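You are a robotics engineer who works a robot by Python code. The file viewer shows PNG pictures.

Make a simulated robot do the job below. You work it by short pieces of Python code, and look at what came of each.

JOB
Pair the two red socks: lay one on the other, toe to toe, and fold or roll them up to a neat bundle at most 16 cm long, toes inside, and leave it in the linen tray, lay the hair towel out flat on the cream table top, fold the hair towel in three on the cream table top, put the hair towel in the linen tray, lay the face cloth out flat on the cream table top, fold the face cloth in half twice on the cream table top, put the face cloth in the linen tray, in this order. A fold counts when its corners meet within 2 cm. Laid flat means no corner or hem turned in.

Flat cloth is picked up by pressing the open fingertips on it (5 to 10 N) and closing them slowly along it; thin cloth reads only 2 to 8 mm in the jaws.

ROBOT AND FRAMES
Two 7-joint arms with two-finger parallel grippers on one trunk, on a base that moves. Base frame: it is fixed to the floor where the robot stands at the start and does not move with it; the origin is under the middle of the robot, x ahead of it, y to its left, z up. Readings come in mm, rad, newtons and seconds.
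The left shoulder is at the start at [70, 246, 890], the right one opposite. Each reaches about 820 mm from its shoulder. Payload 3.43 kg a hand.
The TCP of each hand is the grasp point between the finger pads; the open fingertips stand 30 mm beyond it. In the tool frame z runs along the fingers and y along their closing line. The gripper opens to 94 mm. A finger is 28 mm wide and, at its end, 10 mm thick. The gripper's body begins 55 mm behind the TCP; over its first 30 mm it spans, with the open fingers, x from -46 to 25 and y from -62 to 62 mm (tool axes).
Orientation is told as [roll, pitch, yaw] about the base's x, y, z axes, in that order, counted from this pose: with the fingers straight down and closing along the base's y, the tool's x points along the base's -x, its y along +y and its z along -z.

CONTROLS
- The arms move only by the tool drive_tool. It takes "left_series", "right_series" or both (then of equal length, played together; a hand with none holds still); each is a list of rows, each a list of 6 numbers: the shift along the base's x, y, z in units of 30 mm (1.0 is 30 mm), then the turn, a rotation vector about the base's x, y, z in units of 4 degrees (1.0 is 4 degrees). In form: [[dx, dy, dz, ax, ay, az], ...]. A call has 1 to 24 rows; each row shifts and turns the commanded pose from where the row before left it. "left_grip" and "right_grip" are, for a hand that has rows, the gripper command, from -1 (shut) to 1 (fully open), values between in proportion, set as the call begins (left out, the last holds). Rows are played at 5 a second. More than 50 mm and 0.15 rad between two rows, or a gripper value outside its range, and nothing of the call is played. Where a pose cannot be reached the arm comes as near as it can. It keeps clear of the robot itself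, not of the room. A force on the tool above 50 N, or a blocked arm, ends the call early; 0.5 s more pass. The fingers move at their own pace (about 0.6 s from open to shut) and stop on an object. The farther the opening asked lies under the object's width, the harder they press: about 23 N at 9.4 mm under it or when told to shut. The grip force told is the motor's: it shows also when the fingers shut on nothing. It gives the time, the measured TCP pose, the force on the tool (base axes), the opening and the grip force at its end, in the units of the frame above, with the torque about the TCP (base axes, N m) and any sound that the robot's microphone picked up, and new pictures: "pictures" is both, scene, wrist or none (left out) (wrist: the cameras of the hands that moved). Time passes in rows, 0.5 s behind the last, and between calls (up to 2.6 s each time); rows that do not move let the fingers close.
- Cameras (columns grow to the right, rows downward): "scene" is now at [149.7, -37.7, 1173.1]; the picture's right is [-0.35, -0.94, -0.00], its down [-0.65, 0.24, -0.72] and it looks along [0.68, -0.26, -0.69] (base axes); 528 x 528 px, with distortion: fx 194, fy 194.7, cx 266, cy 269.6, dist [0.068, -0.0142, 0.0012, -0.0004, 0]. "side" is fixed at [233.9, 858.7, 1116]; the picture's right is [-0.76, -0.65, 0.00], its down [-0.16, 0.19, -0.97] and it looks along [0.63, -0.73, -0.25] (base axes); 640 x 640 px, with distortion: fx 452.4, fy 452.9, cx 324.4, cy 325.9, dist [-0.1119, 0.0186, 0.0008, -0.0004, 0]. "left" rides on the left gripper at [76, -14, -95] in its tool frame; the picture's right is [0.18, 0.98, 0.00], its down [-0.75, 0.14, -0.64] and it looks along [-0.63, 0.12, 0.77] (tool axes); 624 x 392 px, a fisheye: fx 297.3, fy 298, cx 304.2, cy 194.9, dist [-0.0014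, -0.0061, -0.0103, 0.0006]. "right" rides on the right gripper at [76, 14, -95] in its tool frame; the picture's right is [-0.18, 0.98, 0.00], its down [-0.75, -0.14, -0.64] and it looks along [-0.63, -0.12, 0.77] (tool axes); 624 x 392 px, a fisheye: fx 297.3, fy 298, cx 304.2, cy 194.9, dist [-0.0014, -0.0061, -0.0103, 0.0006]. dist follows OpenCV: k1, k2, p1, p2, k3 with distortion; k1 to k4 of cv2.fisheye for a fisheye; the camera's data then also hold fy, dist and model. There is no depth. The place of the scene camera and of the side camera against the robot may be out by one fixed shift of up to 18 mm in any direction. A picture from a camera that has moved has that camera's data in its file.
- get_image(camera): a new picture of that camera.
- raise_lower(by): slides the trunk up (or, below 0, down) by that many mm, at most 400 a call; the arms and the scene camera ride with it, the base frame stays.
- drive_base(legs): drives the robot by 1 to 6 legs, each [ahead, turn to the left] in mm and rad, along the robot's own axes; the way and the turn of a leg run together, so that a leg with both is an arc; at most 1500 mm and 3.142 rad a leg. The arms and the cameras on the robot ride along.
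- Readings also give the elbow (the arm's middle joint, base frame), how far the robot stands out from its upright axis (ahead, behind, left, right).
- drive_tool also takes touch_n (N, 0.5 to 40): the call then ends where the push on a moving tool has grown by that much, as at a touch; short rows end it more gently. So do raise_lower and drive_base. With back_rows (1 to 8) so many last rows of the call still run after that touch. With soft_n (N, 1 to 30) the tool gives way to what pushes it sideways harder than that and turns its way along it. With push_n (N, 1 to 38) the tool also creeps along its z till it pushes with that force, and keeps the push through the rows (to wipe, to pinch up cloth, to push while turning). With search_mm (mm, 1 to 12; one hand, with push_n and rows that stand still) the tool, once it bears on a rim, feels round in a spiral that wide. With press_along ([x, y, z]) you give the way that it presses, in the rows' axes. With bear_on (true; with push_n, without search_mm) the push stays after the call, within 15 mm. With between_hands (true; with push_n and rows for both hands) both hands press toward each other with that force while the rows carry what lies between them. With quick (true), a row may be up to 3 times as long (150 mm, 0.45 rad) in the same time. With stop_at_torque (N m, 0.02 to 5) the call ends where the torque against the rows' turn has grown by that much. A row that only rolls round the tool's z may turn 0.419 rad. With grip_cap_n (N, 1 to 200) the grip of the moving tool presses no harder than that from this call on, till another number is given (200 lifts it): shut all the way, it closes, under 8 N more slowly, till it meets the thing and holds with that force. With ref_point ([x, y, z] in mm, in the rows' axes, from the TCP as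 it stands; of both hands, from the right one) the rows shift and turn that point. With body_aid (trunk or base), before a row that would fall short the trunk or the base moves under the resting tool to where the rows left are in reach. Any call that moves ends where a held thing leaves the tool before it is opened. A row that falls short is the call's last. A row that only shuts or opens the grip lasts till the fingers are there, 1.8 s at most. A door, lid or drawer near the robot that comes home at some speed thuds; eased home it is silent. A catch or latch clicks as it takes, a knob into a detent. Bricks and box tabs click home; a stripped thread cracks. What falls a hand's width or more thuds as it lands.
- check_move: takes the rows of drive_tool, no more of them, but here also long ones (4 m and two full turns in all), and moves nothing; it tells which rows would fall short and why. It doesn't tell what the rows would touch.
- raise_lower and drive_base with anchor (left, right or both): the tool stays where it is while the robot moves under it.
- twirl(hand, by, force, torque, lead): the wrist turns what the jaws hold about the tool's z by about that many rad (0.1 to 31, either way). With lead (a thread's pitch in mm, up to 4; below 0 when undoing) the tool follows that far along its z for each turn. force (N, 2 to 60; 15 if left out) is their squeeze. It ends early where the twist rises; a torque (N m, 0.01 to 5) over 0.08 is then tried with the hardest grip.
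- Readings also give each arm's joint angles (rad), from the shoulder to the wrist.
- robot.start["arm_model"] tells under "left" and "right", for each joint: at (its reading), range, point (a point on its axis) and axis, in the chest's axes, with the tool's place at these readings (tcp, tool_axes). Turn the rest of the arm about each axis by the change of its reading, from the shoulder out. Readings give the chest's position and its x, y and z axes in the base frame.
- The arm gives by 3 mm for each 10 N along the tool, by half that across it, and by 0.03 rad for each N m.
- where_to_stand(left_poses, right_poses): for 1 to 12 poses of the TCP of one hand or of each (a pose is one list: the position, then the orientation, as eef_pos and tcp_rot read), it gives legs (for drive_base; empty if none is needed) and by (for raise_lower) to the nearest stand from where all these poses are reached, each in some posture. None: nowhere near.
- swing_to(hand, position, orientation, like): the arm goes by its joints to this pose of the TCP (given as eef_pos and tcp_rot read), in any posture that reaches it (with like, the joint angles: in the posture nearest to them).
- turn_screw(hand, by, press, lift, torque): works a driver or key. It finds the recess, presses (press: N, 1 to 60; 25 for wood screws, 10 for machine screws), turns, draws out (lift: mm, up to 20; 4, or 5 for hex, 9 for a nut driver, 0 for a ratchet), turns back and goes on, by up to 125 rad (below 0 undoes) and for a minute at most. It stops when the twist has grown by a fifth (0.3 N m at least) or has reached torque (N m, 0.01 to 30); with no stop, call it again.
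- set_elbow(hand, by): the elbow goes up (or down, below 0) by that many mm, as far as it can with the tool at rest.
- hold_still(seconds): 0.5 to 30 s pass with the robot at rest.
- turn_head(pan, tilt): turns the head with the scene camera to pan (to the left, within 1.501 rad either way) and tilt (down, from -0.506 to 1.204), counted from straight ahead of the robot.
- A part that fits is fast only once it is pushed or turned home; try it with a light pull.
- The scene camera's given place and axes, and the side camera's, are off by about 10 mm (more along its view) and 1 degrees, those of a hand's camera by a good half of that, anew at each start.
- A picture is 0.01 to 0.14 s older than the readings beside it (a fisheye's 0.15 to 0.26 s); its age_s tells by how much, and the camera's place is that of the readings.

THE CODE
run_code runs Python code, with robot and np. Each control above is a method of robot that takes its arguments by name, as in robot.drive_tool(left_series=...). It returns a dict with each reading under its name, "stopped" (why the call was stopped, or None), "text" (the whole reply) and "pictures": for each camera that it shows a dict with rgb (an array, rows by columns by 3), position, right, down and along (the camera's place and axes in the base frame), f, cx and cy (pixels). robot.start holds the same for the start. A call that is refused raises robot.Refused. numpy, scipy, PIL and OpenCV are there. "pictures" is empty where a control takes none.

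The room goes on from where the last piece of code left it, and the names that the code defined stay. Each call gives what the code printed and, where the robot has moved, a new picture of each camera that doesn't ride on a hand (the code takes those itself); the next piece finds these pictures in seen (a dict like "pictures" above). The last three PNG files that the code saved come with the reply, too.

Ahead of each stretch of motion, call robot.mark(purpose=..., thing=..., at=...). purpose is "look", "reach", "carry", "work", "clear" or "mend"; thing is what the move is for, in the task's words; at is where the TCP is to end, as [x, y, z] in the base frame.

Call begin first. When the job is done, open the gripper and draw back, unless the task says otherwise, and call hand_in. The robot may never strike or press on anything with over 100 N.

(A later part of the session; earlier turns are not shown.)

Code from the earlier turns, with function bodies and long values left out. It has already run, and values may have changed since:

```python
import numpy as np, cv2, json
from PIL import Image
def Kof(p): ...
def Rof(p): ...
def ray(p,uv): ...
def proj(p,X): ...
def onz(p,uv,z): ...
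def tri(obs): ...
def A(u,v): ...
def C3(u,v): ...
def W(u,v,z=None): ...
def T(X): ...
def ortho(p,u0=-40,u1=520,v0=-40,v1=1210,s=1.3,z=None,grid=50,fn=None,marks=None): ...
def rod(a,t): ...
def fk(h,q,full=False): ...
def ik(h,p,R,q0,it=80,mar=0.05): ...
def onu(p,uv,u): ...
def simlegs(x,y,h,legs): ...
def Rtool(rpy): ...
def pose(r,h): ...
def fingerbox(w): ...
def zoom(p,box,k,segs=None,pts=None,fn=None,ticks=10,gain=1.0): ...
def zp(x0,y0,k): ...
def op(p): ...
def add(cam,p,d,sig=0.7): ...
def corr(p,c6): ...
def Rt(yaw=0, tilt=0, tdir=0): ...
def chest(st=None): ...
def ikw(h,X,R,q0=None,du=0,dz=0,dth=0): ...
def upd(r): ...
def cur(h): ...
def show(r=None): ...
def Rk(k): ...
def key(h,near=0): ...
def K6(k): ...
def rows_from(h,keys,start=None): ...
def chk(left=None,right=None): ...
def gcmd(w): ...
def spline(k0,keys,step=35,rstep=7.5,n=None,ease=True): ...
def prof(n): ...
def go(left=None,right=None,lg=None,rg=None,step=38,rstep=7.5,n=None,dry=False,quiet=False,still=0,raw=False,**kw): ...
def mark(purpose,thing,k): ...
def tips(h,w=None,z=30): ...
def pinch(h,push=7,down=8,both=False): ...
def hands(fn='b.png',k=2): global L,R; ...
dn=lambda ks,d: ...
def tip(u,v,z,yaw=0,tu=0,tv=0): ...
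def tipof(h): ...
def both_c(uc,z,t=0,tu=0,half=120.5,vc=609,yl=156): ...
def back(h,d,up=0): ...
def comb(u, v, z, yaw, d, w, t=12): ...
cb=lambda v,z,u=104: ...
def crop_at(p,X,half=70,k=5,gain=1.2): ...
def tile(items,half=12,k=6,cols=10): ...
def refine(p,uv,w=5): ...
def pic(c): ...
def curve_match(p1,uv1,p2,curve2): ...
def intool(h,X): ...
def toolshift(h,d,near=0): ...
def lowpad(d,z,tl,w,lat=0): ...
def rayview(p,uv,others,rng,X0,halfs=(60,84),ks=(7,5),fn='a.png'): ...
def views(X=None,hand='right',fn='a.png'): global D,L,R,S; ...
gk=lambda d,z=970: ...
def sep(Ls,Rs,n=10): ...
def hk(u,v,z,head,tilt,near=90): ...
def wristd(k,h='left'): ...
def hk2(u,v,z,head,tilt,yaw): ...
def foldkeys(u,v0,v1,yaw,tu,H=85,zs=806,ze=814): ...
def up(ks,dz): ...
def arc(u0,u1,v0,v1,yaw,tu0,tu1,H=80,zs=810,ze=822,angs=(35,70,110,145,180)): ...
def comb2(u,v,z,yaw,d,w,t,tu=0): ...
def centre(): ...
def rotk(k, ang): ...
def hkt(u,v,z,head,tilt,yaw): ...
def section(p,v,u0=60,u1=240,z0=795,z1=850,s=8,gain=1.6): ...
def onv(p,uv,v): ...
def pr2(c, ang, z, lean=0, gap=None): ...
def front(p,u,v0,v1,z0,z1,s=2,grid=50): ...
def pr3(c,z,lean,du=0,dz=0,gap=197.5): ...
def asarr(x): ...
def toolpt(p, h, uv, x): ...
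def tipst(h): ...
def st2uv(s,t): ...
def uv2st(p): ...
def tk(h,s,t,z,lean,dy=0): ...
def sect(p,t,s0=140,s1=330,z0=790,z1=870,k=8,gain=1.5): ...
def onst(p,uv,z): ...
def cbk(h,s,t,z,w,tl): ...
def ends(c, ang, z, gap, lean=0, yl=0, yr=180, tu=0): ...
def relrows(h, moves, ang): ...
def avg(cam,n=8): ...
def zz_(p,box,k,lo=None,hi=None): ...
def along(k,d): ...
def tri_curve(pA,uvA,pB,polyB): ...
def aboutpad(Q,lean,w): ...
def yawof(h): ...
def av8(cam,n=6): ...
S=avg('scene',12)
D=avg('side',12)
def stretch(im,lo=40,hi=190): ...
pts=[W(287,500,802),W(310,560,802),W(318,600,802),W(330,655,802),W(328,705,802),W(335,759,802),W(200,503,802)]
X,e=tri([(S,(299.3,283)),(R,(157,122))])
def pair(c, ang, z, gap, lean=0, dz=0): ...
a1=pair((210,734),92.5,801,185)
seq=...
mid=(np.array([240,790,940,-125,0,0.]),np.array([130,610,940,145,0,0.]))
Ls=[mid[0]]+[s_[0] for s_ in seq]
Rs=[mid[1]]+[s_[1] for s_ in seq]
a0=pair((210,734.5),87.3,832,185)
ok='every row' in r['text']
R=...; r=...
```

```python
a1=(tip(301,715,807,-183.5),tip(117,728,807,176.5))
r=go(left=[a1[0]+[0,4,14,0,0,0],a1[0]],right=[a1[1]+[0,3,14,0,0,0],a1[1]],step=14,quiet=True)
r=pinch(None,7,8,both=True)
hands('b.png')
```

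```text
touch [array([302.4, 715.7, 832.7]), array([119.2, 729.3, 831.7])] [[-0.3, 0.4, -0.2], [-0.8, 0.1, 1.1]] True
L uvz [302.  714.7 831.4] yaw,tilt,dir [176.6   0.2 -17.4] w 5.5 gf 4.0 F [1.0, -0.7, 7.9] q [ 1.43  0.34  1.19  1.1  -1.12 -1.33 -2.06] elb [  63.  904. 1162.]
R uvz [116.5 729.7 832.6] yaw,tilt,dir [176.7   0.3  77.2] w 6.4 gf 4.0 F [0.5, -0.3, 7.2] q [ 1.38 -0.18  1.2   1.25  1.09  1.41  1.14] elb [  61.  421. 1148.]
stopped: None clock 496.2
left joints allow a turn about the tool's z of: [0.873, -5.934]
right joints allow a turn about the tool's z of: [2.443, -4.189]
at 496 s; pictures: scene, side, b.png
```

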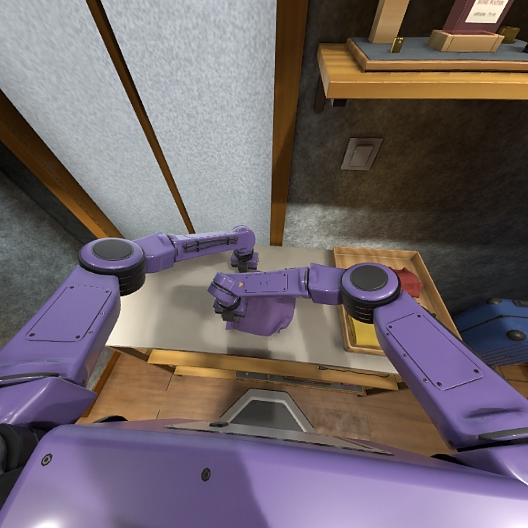

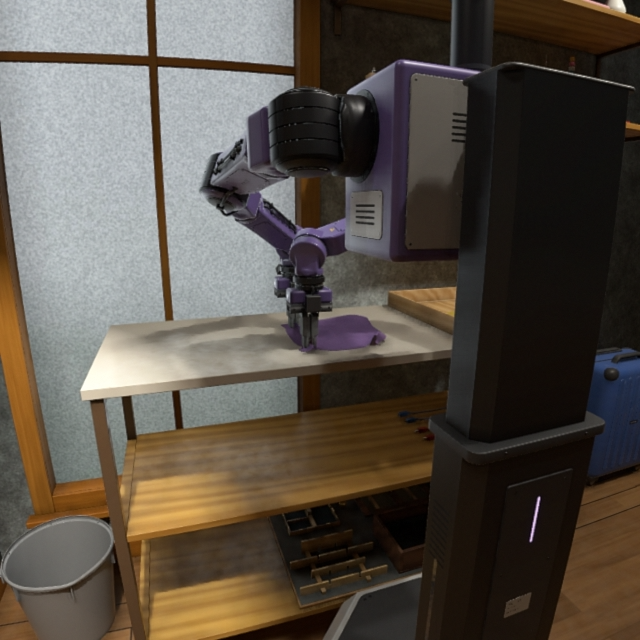

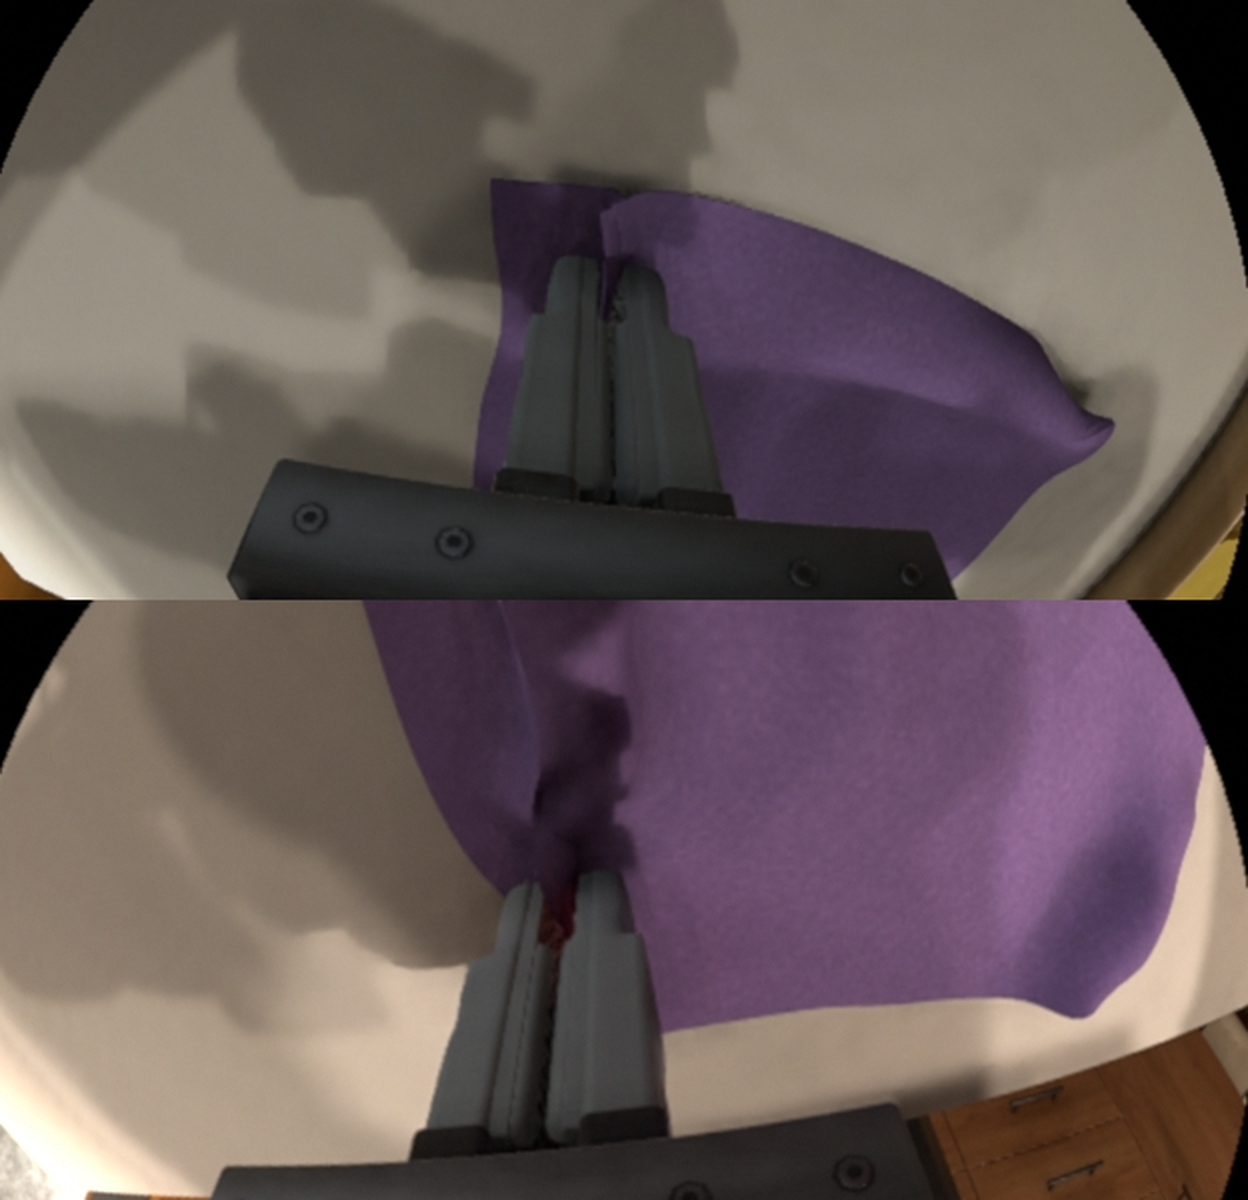

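```python
b1=pair((210,720),87,835,186.5);b2=pair((216,706),95,900,187)
mark('mend','face cloth',b2[0])
r=go(left=[b1[0],b2[0]],right=[b1[1],b2[1]],lg=0,rg=0,grip_cap_n=200,step=20)
views(W(210,690,860),'right');hands('c.png')
```

```text
L uvz [309.6 712.8 926.3] yaw,tilt,dir [-175.1    0.3 -106.9] w 2.1 gf 23.0 F [0.3, -0.3, 0.3] q [ 1.62  0.39  1.2   1.22 -0.96 -1.49 -1.84] elb [  63.  920. 1216.]
R uvz [123.5 697.  925.7] yaw,tilt,dir [-175.     0.4 -148.4] w 1.9 gf 23.0 F [-0.5, -0.5, -0.4] q [ 1.59 -0.03  1.28  1.49  1.18  1.53  0.98] elb [  76.  381. 1208.]
stopped: None clock 498.4
left joints allow a turn about the tool's z of: [1.222, -5.76]
right joints allow a turn about the tool's z of: [3.142, -4.014]
at 498 s; pictures: scene, side, b.png, a.png, c.png
```

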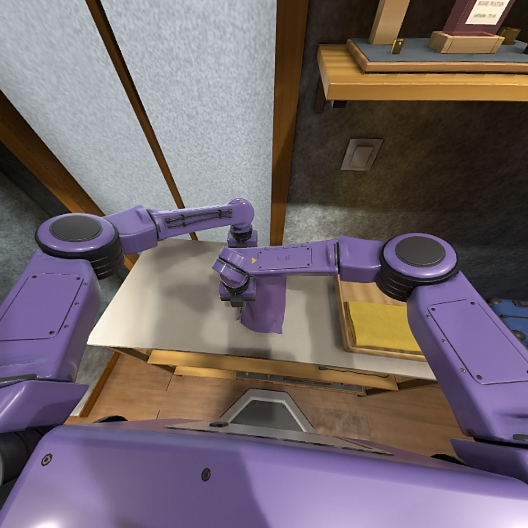

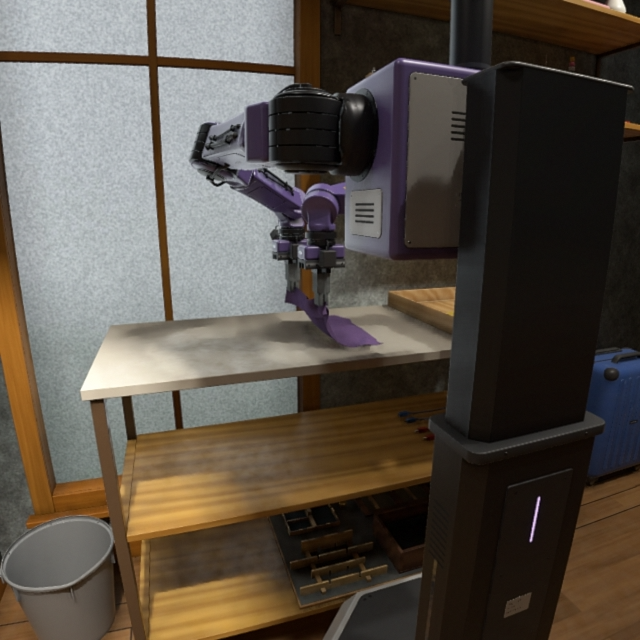

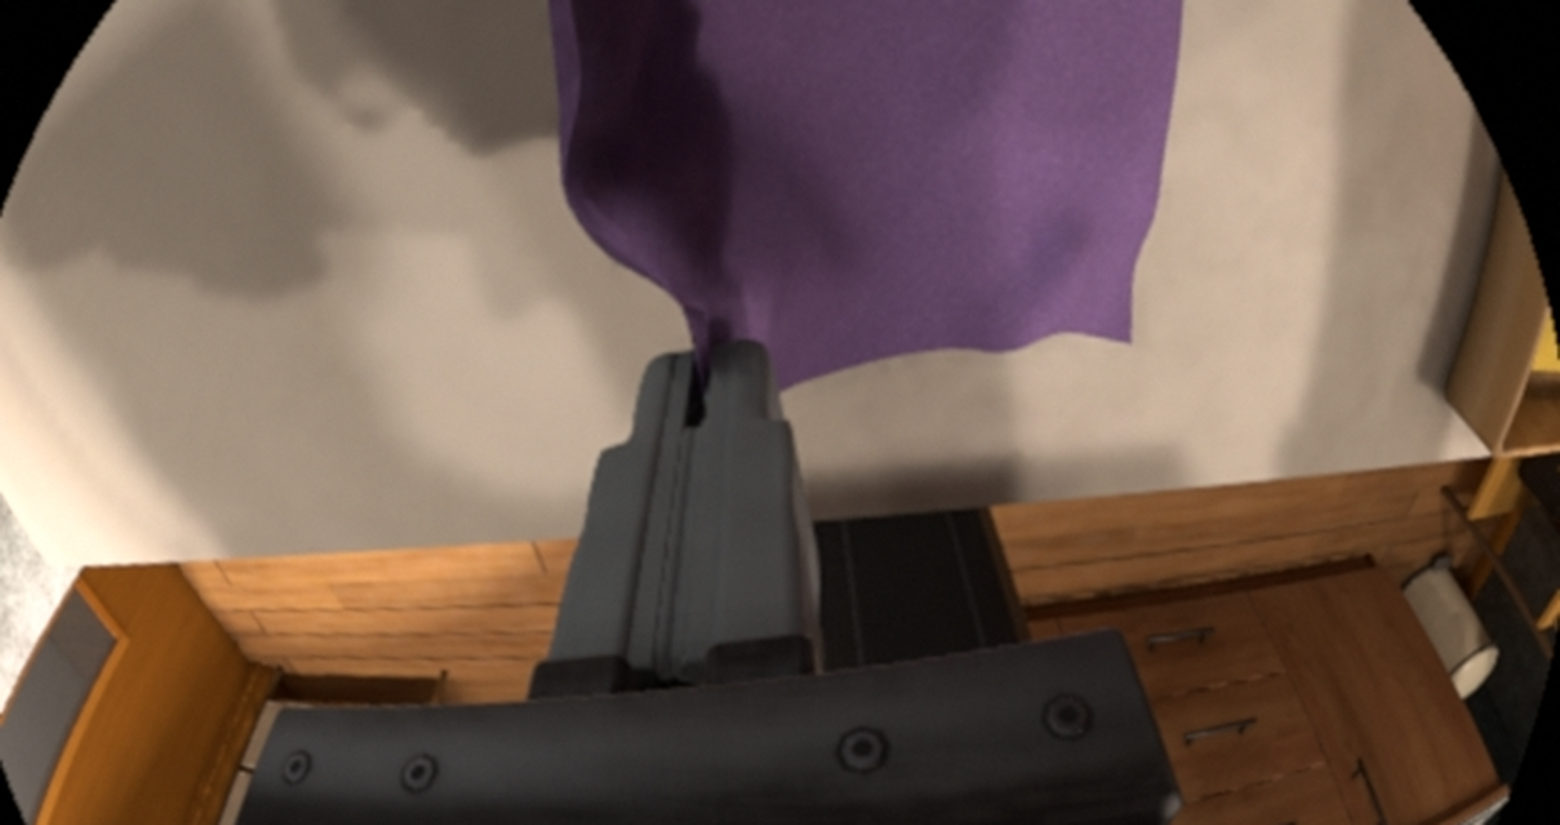

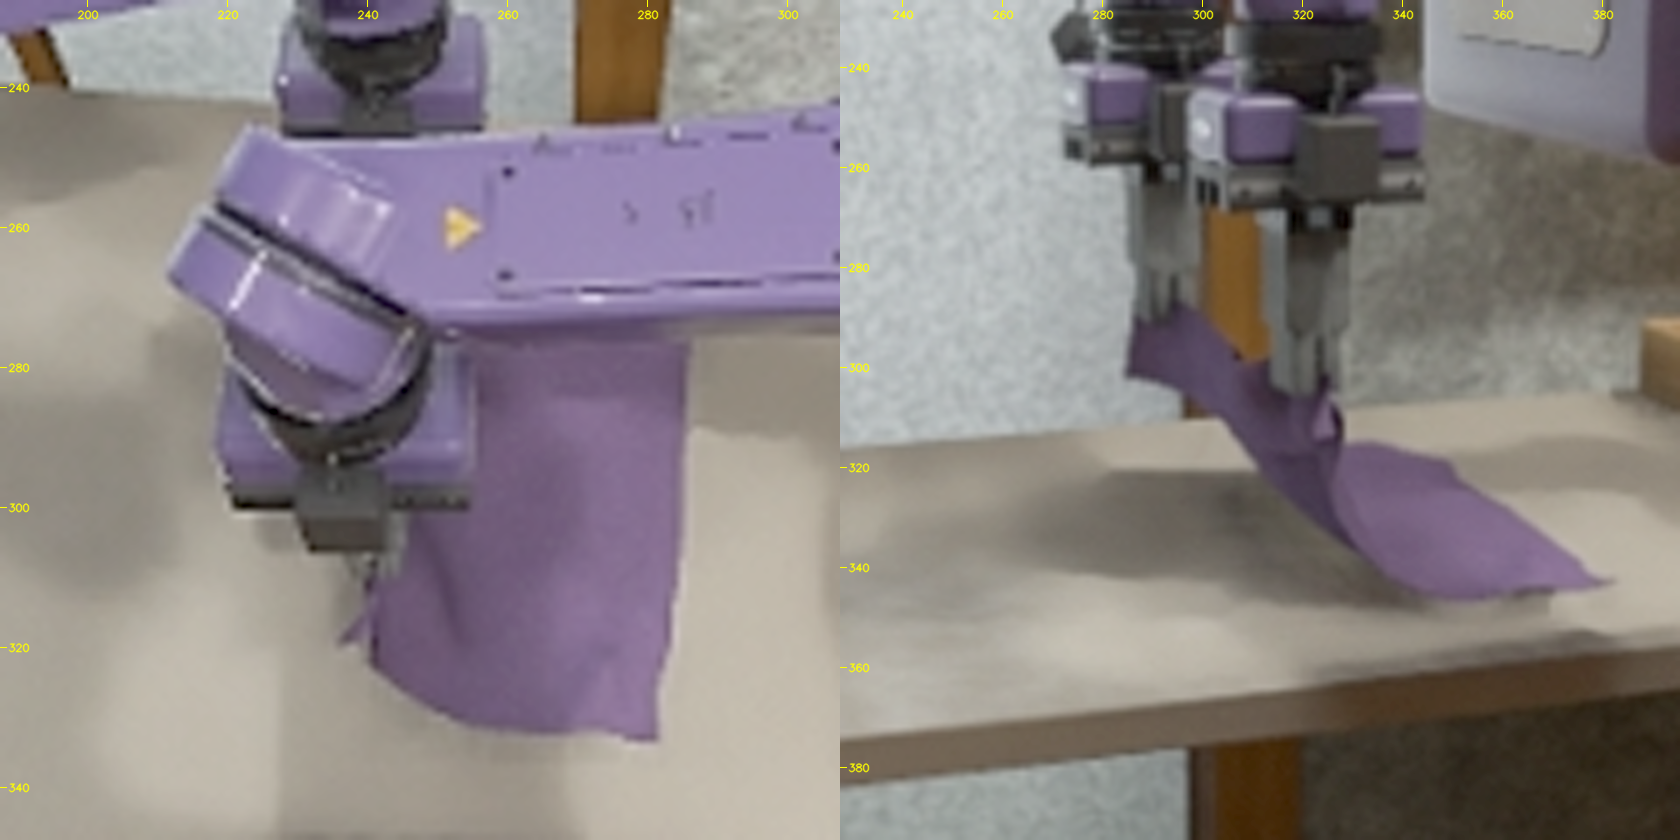

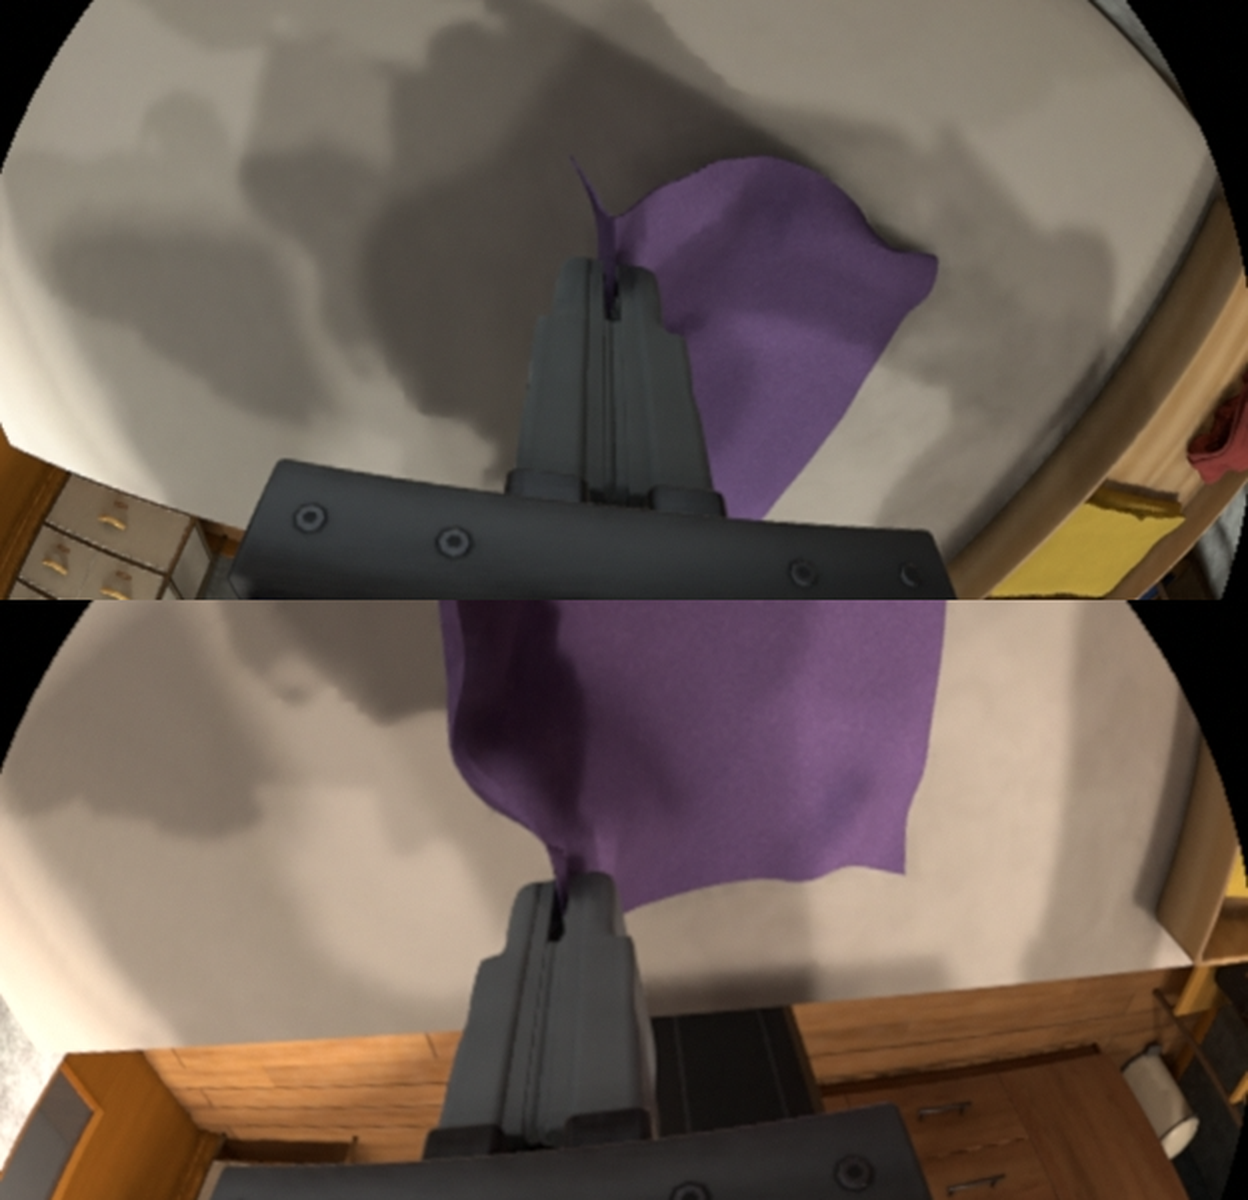

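```python
S=av8('scene',10);D=av8('side',10);L=av8('left',5);R=av8('right',5)
Image.fromarray(np.hstack([stretch(zoom(D,(280,278,345,345),13,ticks=5),30,190),stretch(zoom(S,(222,290,272,357),13,ticks=5),30,190)])).save('a.png')
Image.fromarray(np.hstack([stretch(zoom(R,(200,0,330,180),6),10,170),stretch(zoom(L,(270,50,480,230),6),10,170)[:, :900]])).save('b.png')
for nm,o in [('FL tip',[(L,(285.3,77.5)),(D,(285,302))]),('NL tip',[(S,(236,319.5)),(D,(325,314))]),('NR',[(S,(281.7,333.3)),(D,(382,342.5)),(R,(452.5,137))]),('FR',[(L,(468,128.5)),(D,(349,319))])]:
    X,e=tri(o);print(nm,T(X).round(0),np.round(e,1))
for v_ in (790,810,830,850):
    a,b=pair((200,v_),90,803,190);print(v_,end=' ');r=chk([a],[b])
```

```text
FL tip [337. 728. 860.] [0.6 0.1]
NL tip [ 80. 704. 884.] [1.2 1.7]
NR [ 78. 561. 806.] [0.4 0.4 1.2]
FR [325. 547. 800.] [2.3 0.8]
790 every row is in reach
810 right hand would fall short: row 1 (row 1: the arm would meet the robot's body; short by 27.0 mm and 0.017 rad; no clear posture reaches the last pose from here; it does with the base 100.0 mm ahead and 0.0 to the left and the trunk moved by -150.0; it does with the tool turned by [0.227, -0.14, 0.0] rad about the base axes; with body_aid the robot looks for a place from which the rows are in reach)
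830 right hand would fall short: row 1 (row 1: the arm would meet the robot's body; short by 47.0 mm and 0.017 rad; no clear posture reaches the last pose from here; it does with the tool turned by [0.227, -0.14, 0.0] rad about the base axes; with body_aid the robot looks for a place from which the rows are in reach)
850 right hand would fall short: row 1 (row 1: the arm would meet the robot's body; short by 68.0 mm and 0.035 rad; no clear posture reaches the last pose from here; it does with the tool turned by [0.454, -0.262, 0.0] rad about the base axes; with body_aid the robot looks for a place from which the rows are in reach)
at 498 s; pictures: scene, side, a.png, b.png
```

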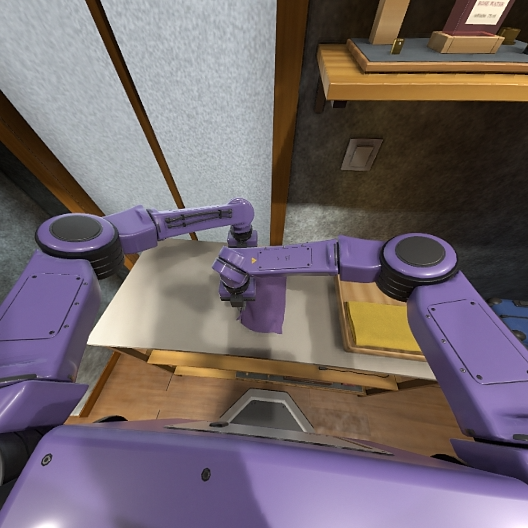

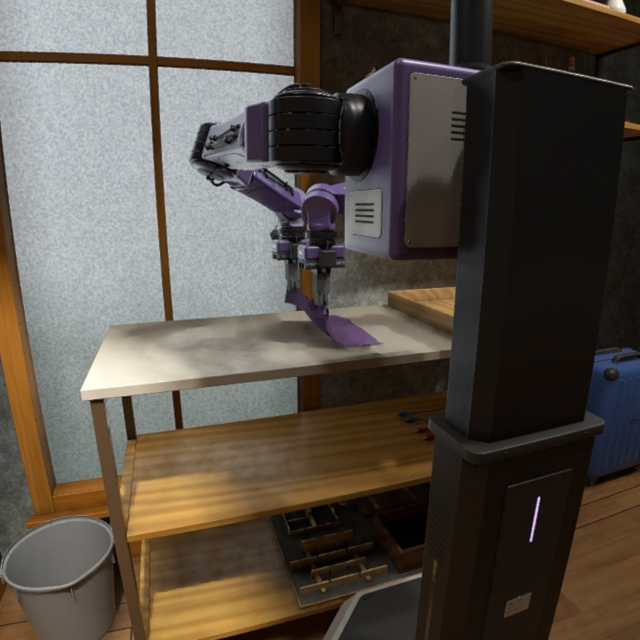

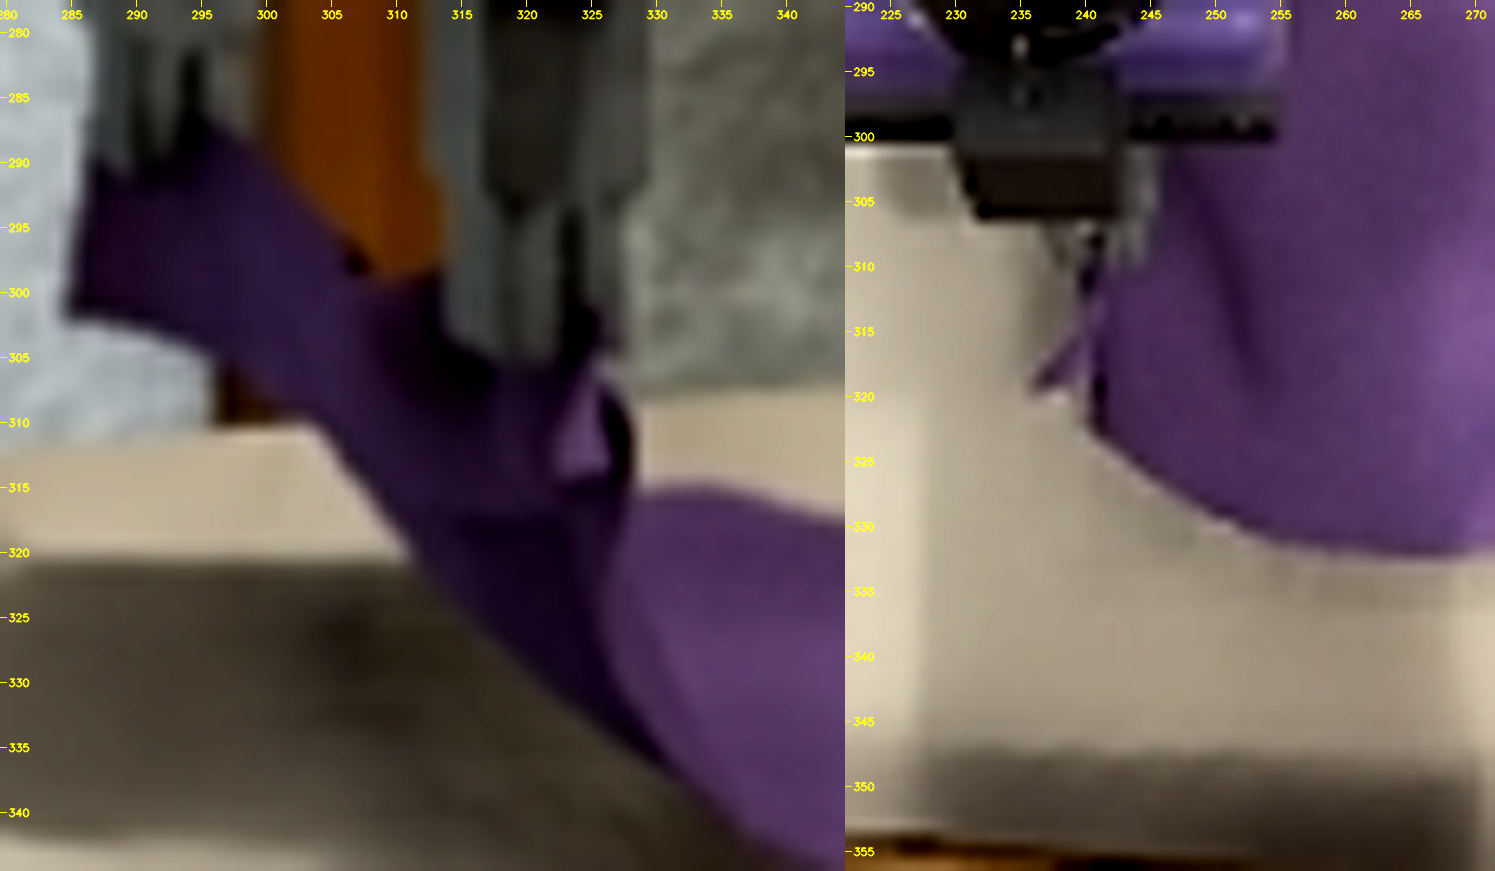

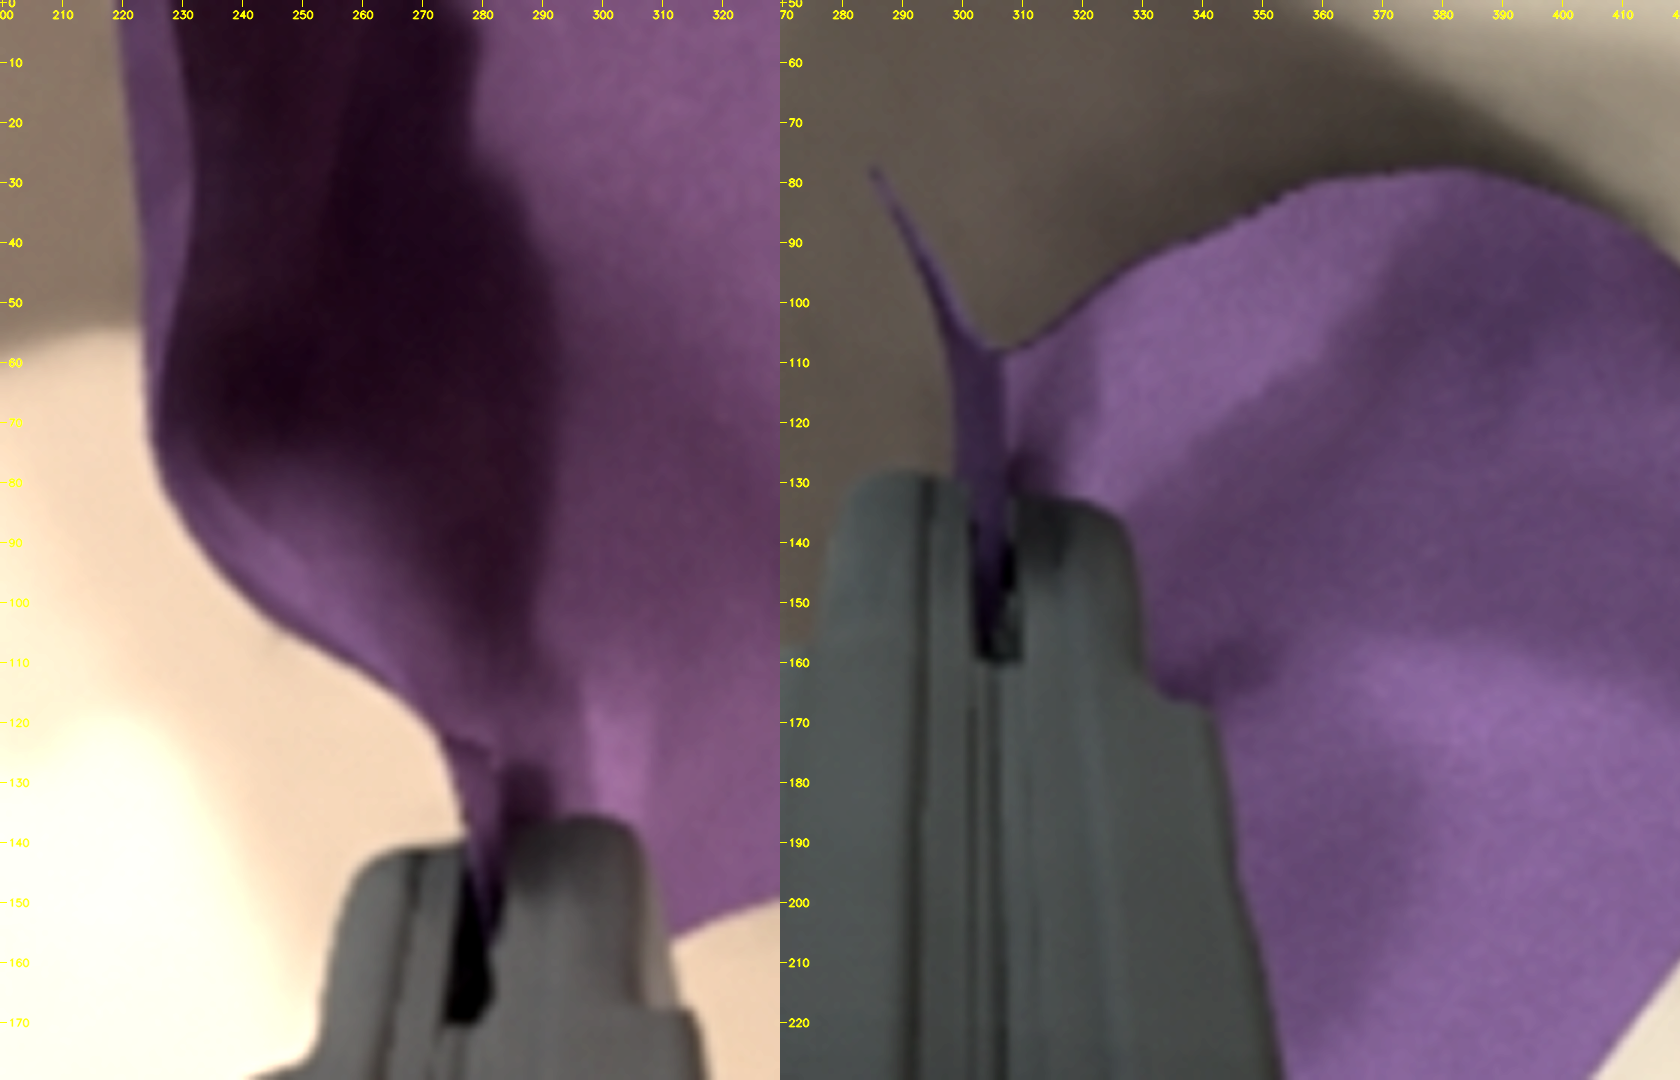

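```python
c=[pair((215,738),92,872,190,12),pair((213,772),88.5,843,192,22),pair((213,768),88,826,192,17),pair((213,756),88,812,192,7),pair((213,748),88,806,192,0)]
r=go(left=[a for a,b in c],right=[b for a,b in c],dry=True,step=16,rstep=5);ok='every row' in r['text']
if ok:
    mark('mend','face cloth',c[-1][0])
    r=go(left=[a for a,b in c],right=[b for a,b in c],step=16,rstep=5)
    views(W(210,700,810),'right');hands('c.png')
```

```text
12 rows: every row is in reach
L uvz [308.8 745.4 836.7] yaw,tilt,dir [178.1   0.3 178.1] w 2.1 gf 22.6 F [0.7, -0.3, 0.1] q [ 1.46  0.4   1.17  1.12 -1.09 -1.34 -2.09] elb [  58.  922. 1165.]
R uvz [117.5 750.4 835.5] yaw,tilt,dir [178.1   0.3 119.1] w 1.9 gf 23.0 F [0.6, 0.7, 0.5] q [ 1.37 -0.26  1.21  1.15  1.1   1.43  1.08] elb [  51.  440. 1147.]
stopped: None clock 501.4
left joints allow a turn about the tool's z of: [0.873, -5.934]
right joints allow a turn about the tool's z of: [2.443, -4.014]
at 501 s; pictures: scene, side, b.png, a.png, c.png
```

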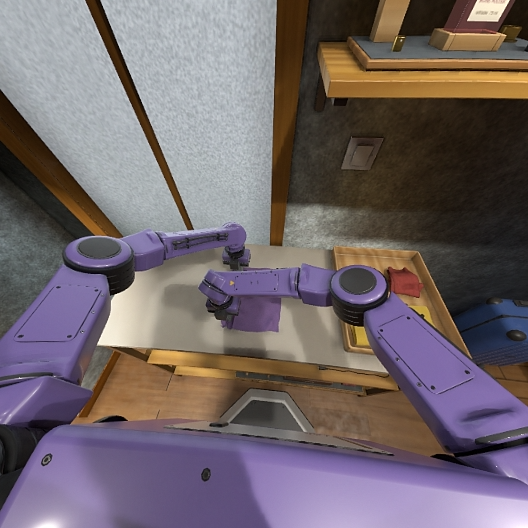

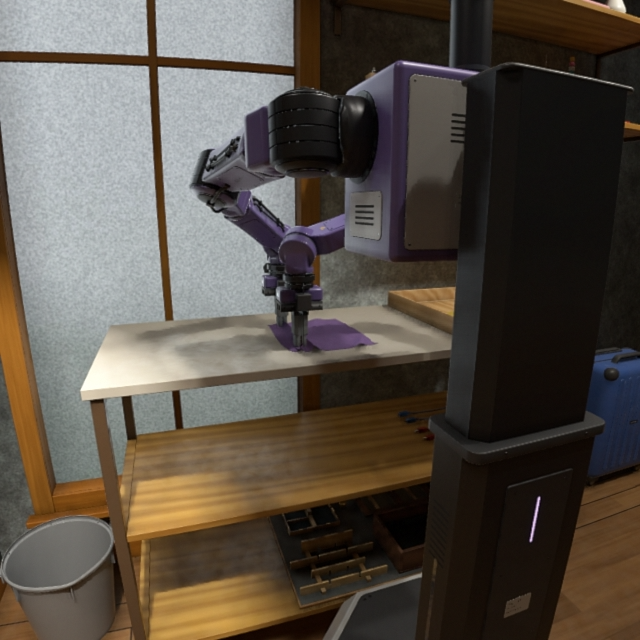

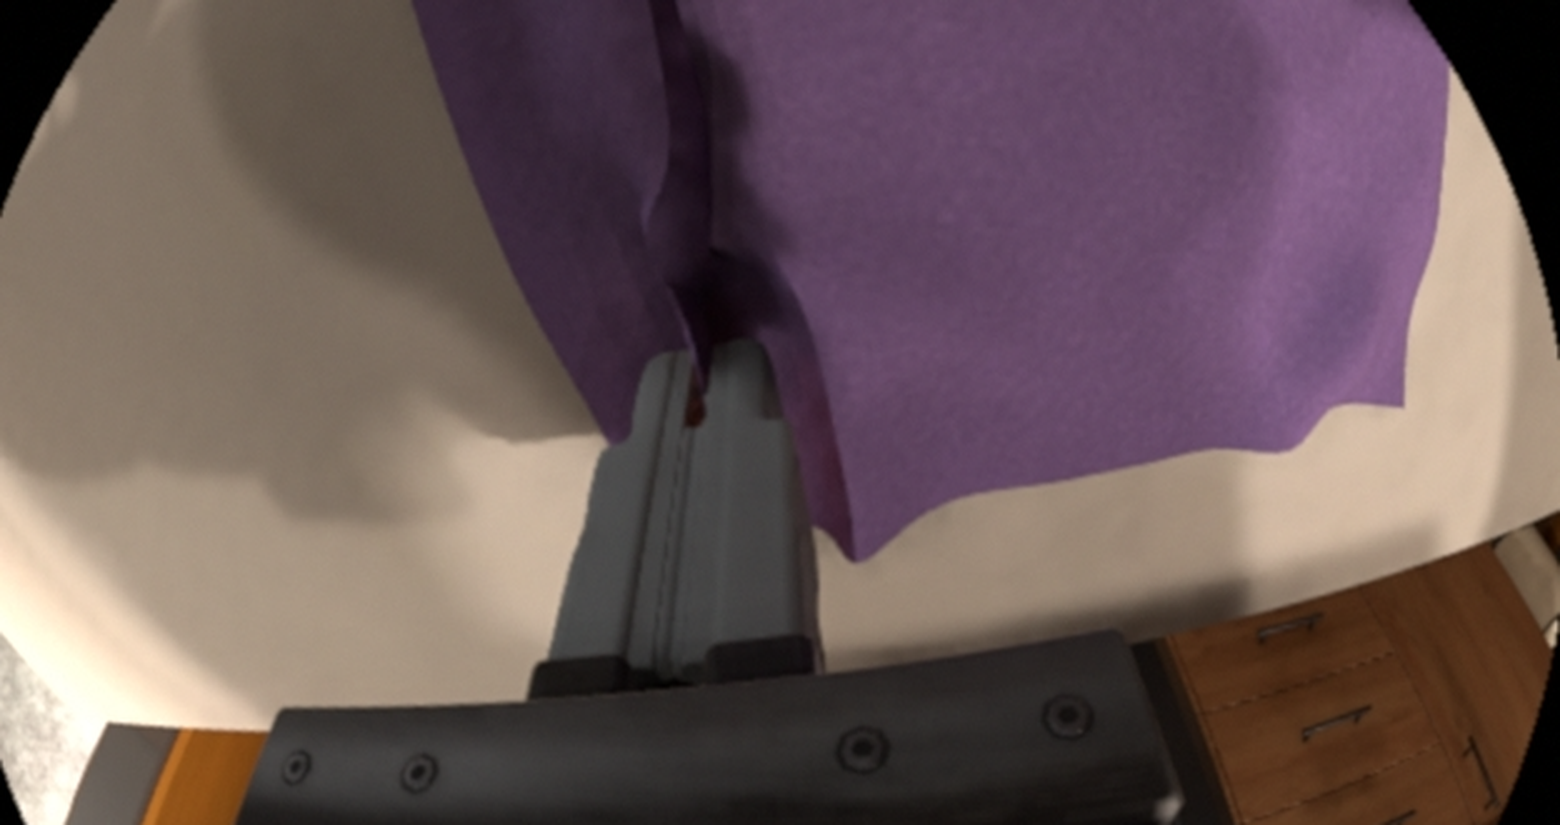

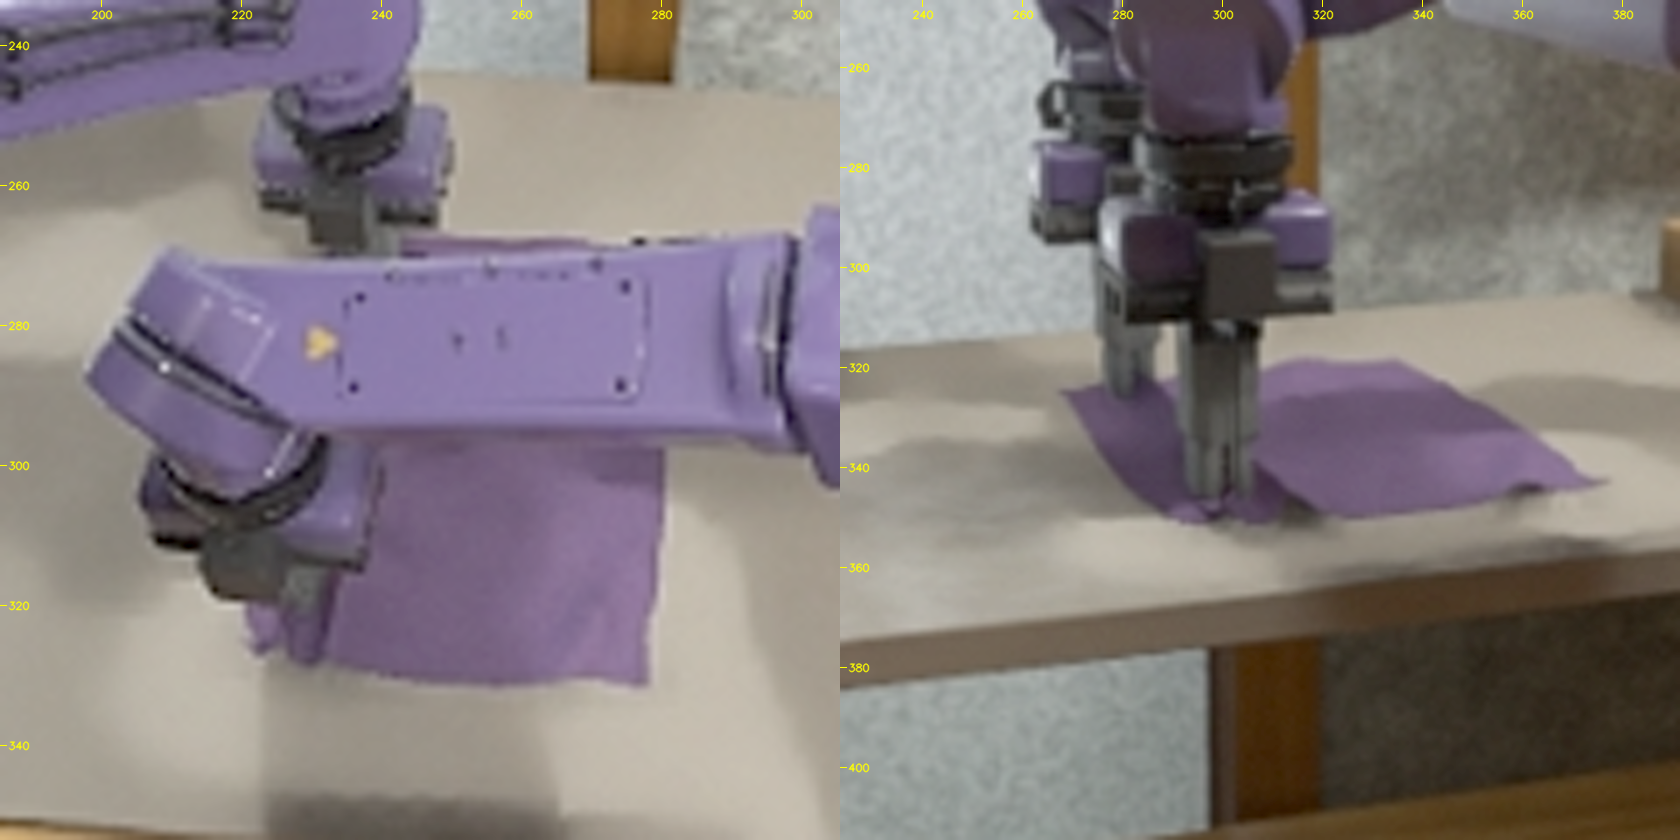

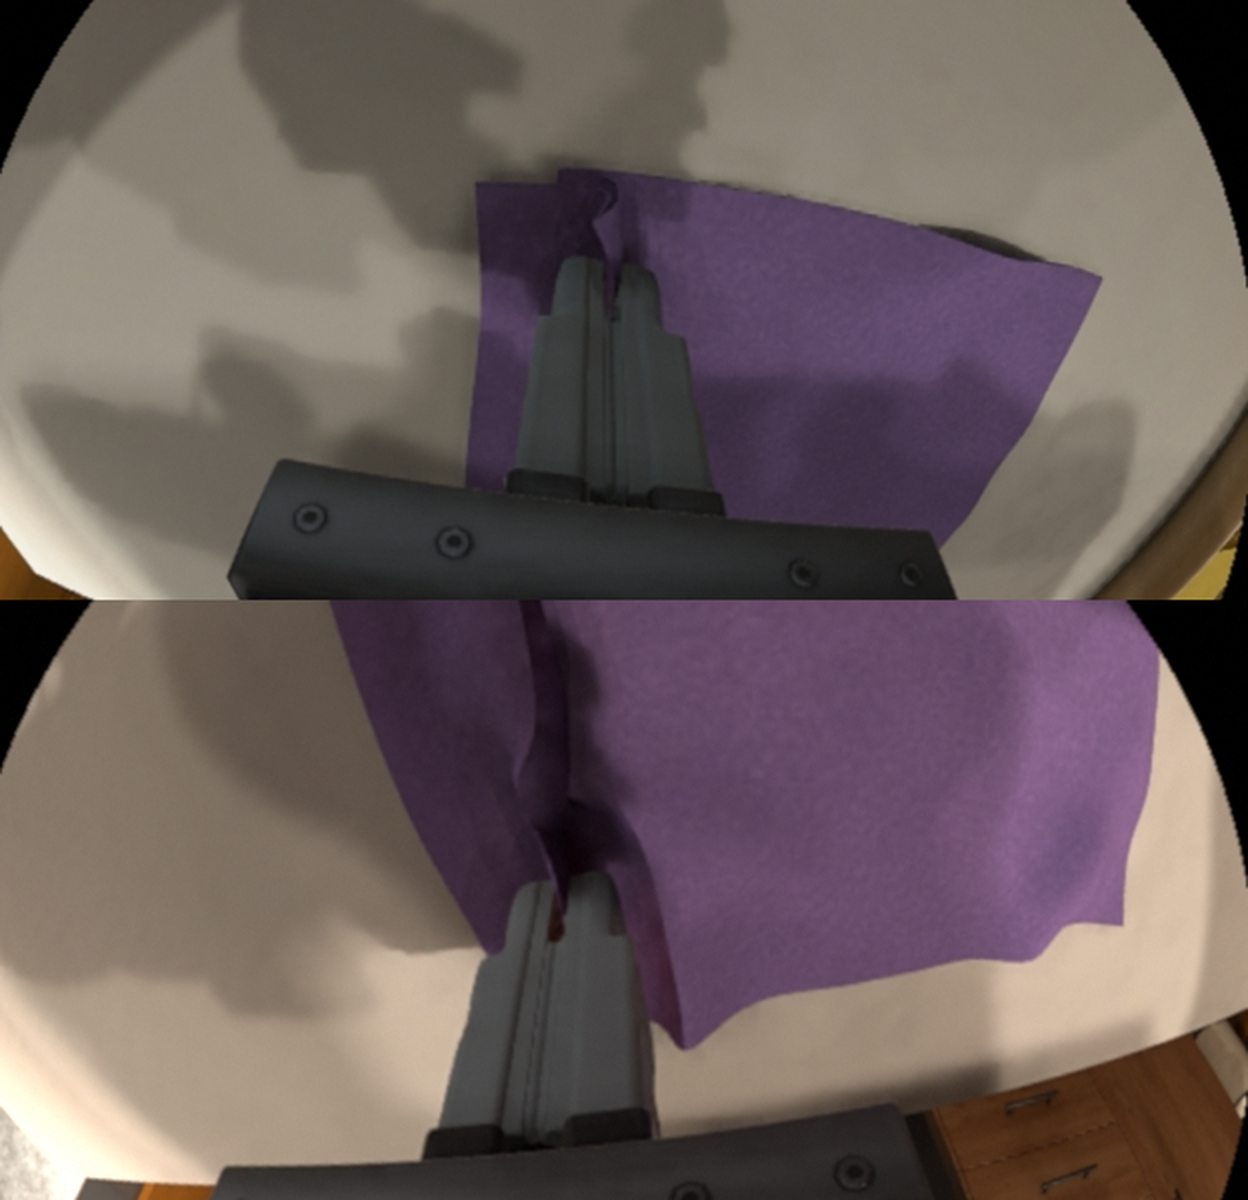

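```python
for v_,ln in ((757,-5),(768,-5),(775,-5),(775,-4),(780,-3)):
    a,b=pair((213,v_),88,803,192,ln);print(v_,ln,end=' ');r=robot.check_move(left_series=rows_from('left',[a]),right_series=rows_from('right',[b]));print(r['text'][:120])
L=av8('left',4);R=av8('right',4)
Image.fromarray(np.hstack([ortho(L,50,380,530,820,2.6,802),ortho(R,50,380,530,820,2.6,802)])).save('a.png')
```

```text
757 -5 every row is in reach
768 -5 right hand would fall short: row 1 (row 1: the arm would meet the robot's body; short by 6.0 mm and 0.017 rad; the last 
775 -5 right hand would fall short: row 1 (row 1: joint 2 at its end (1 is at the shoulder); short by 10.0 mm and 0.035 rad; th
775 -4 right hand would fall short: row 1 (row 1: the arm would meet the robot's body; short by 9.0 mm and 0.017 rad; the last 
780 -3 right hand would fall short: row 1 (row 1: the arm would meet the robot's body; short by 10.0 mm and 0.017 rad; the last
at 501 s; pictures: scene, side, a.png
```

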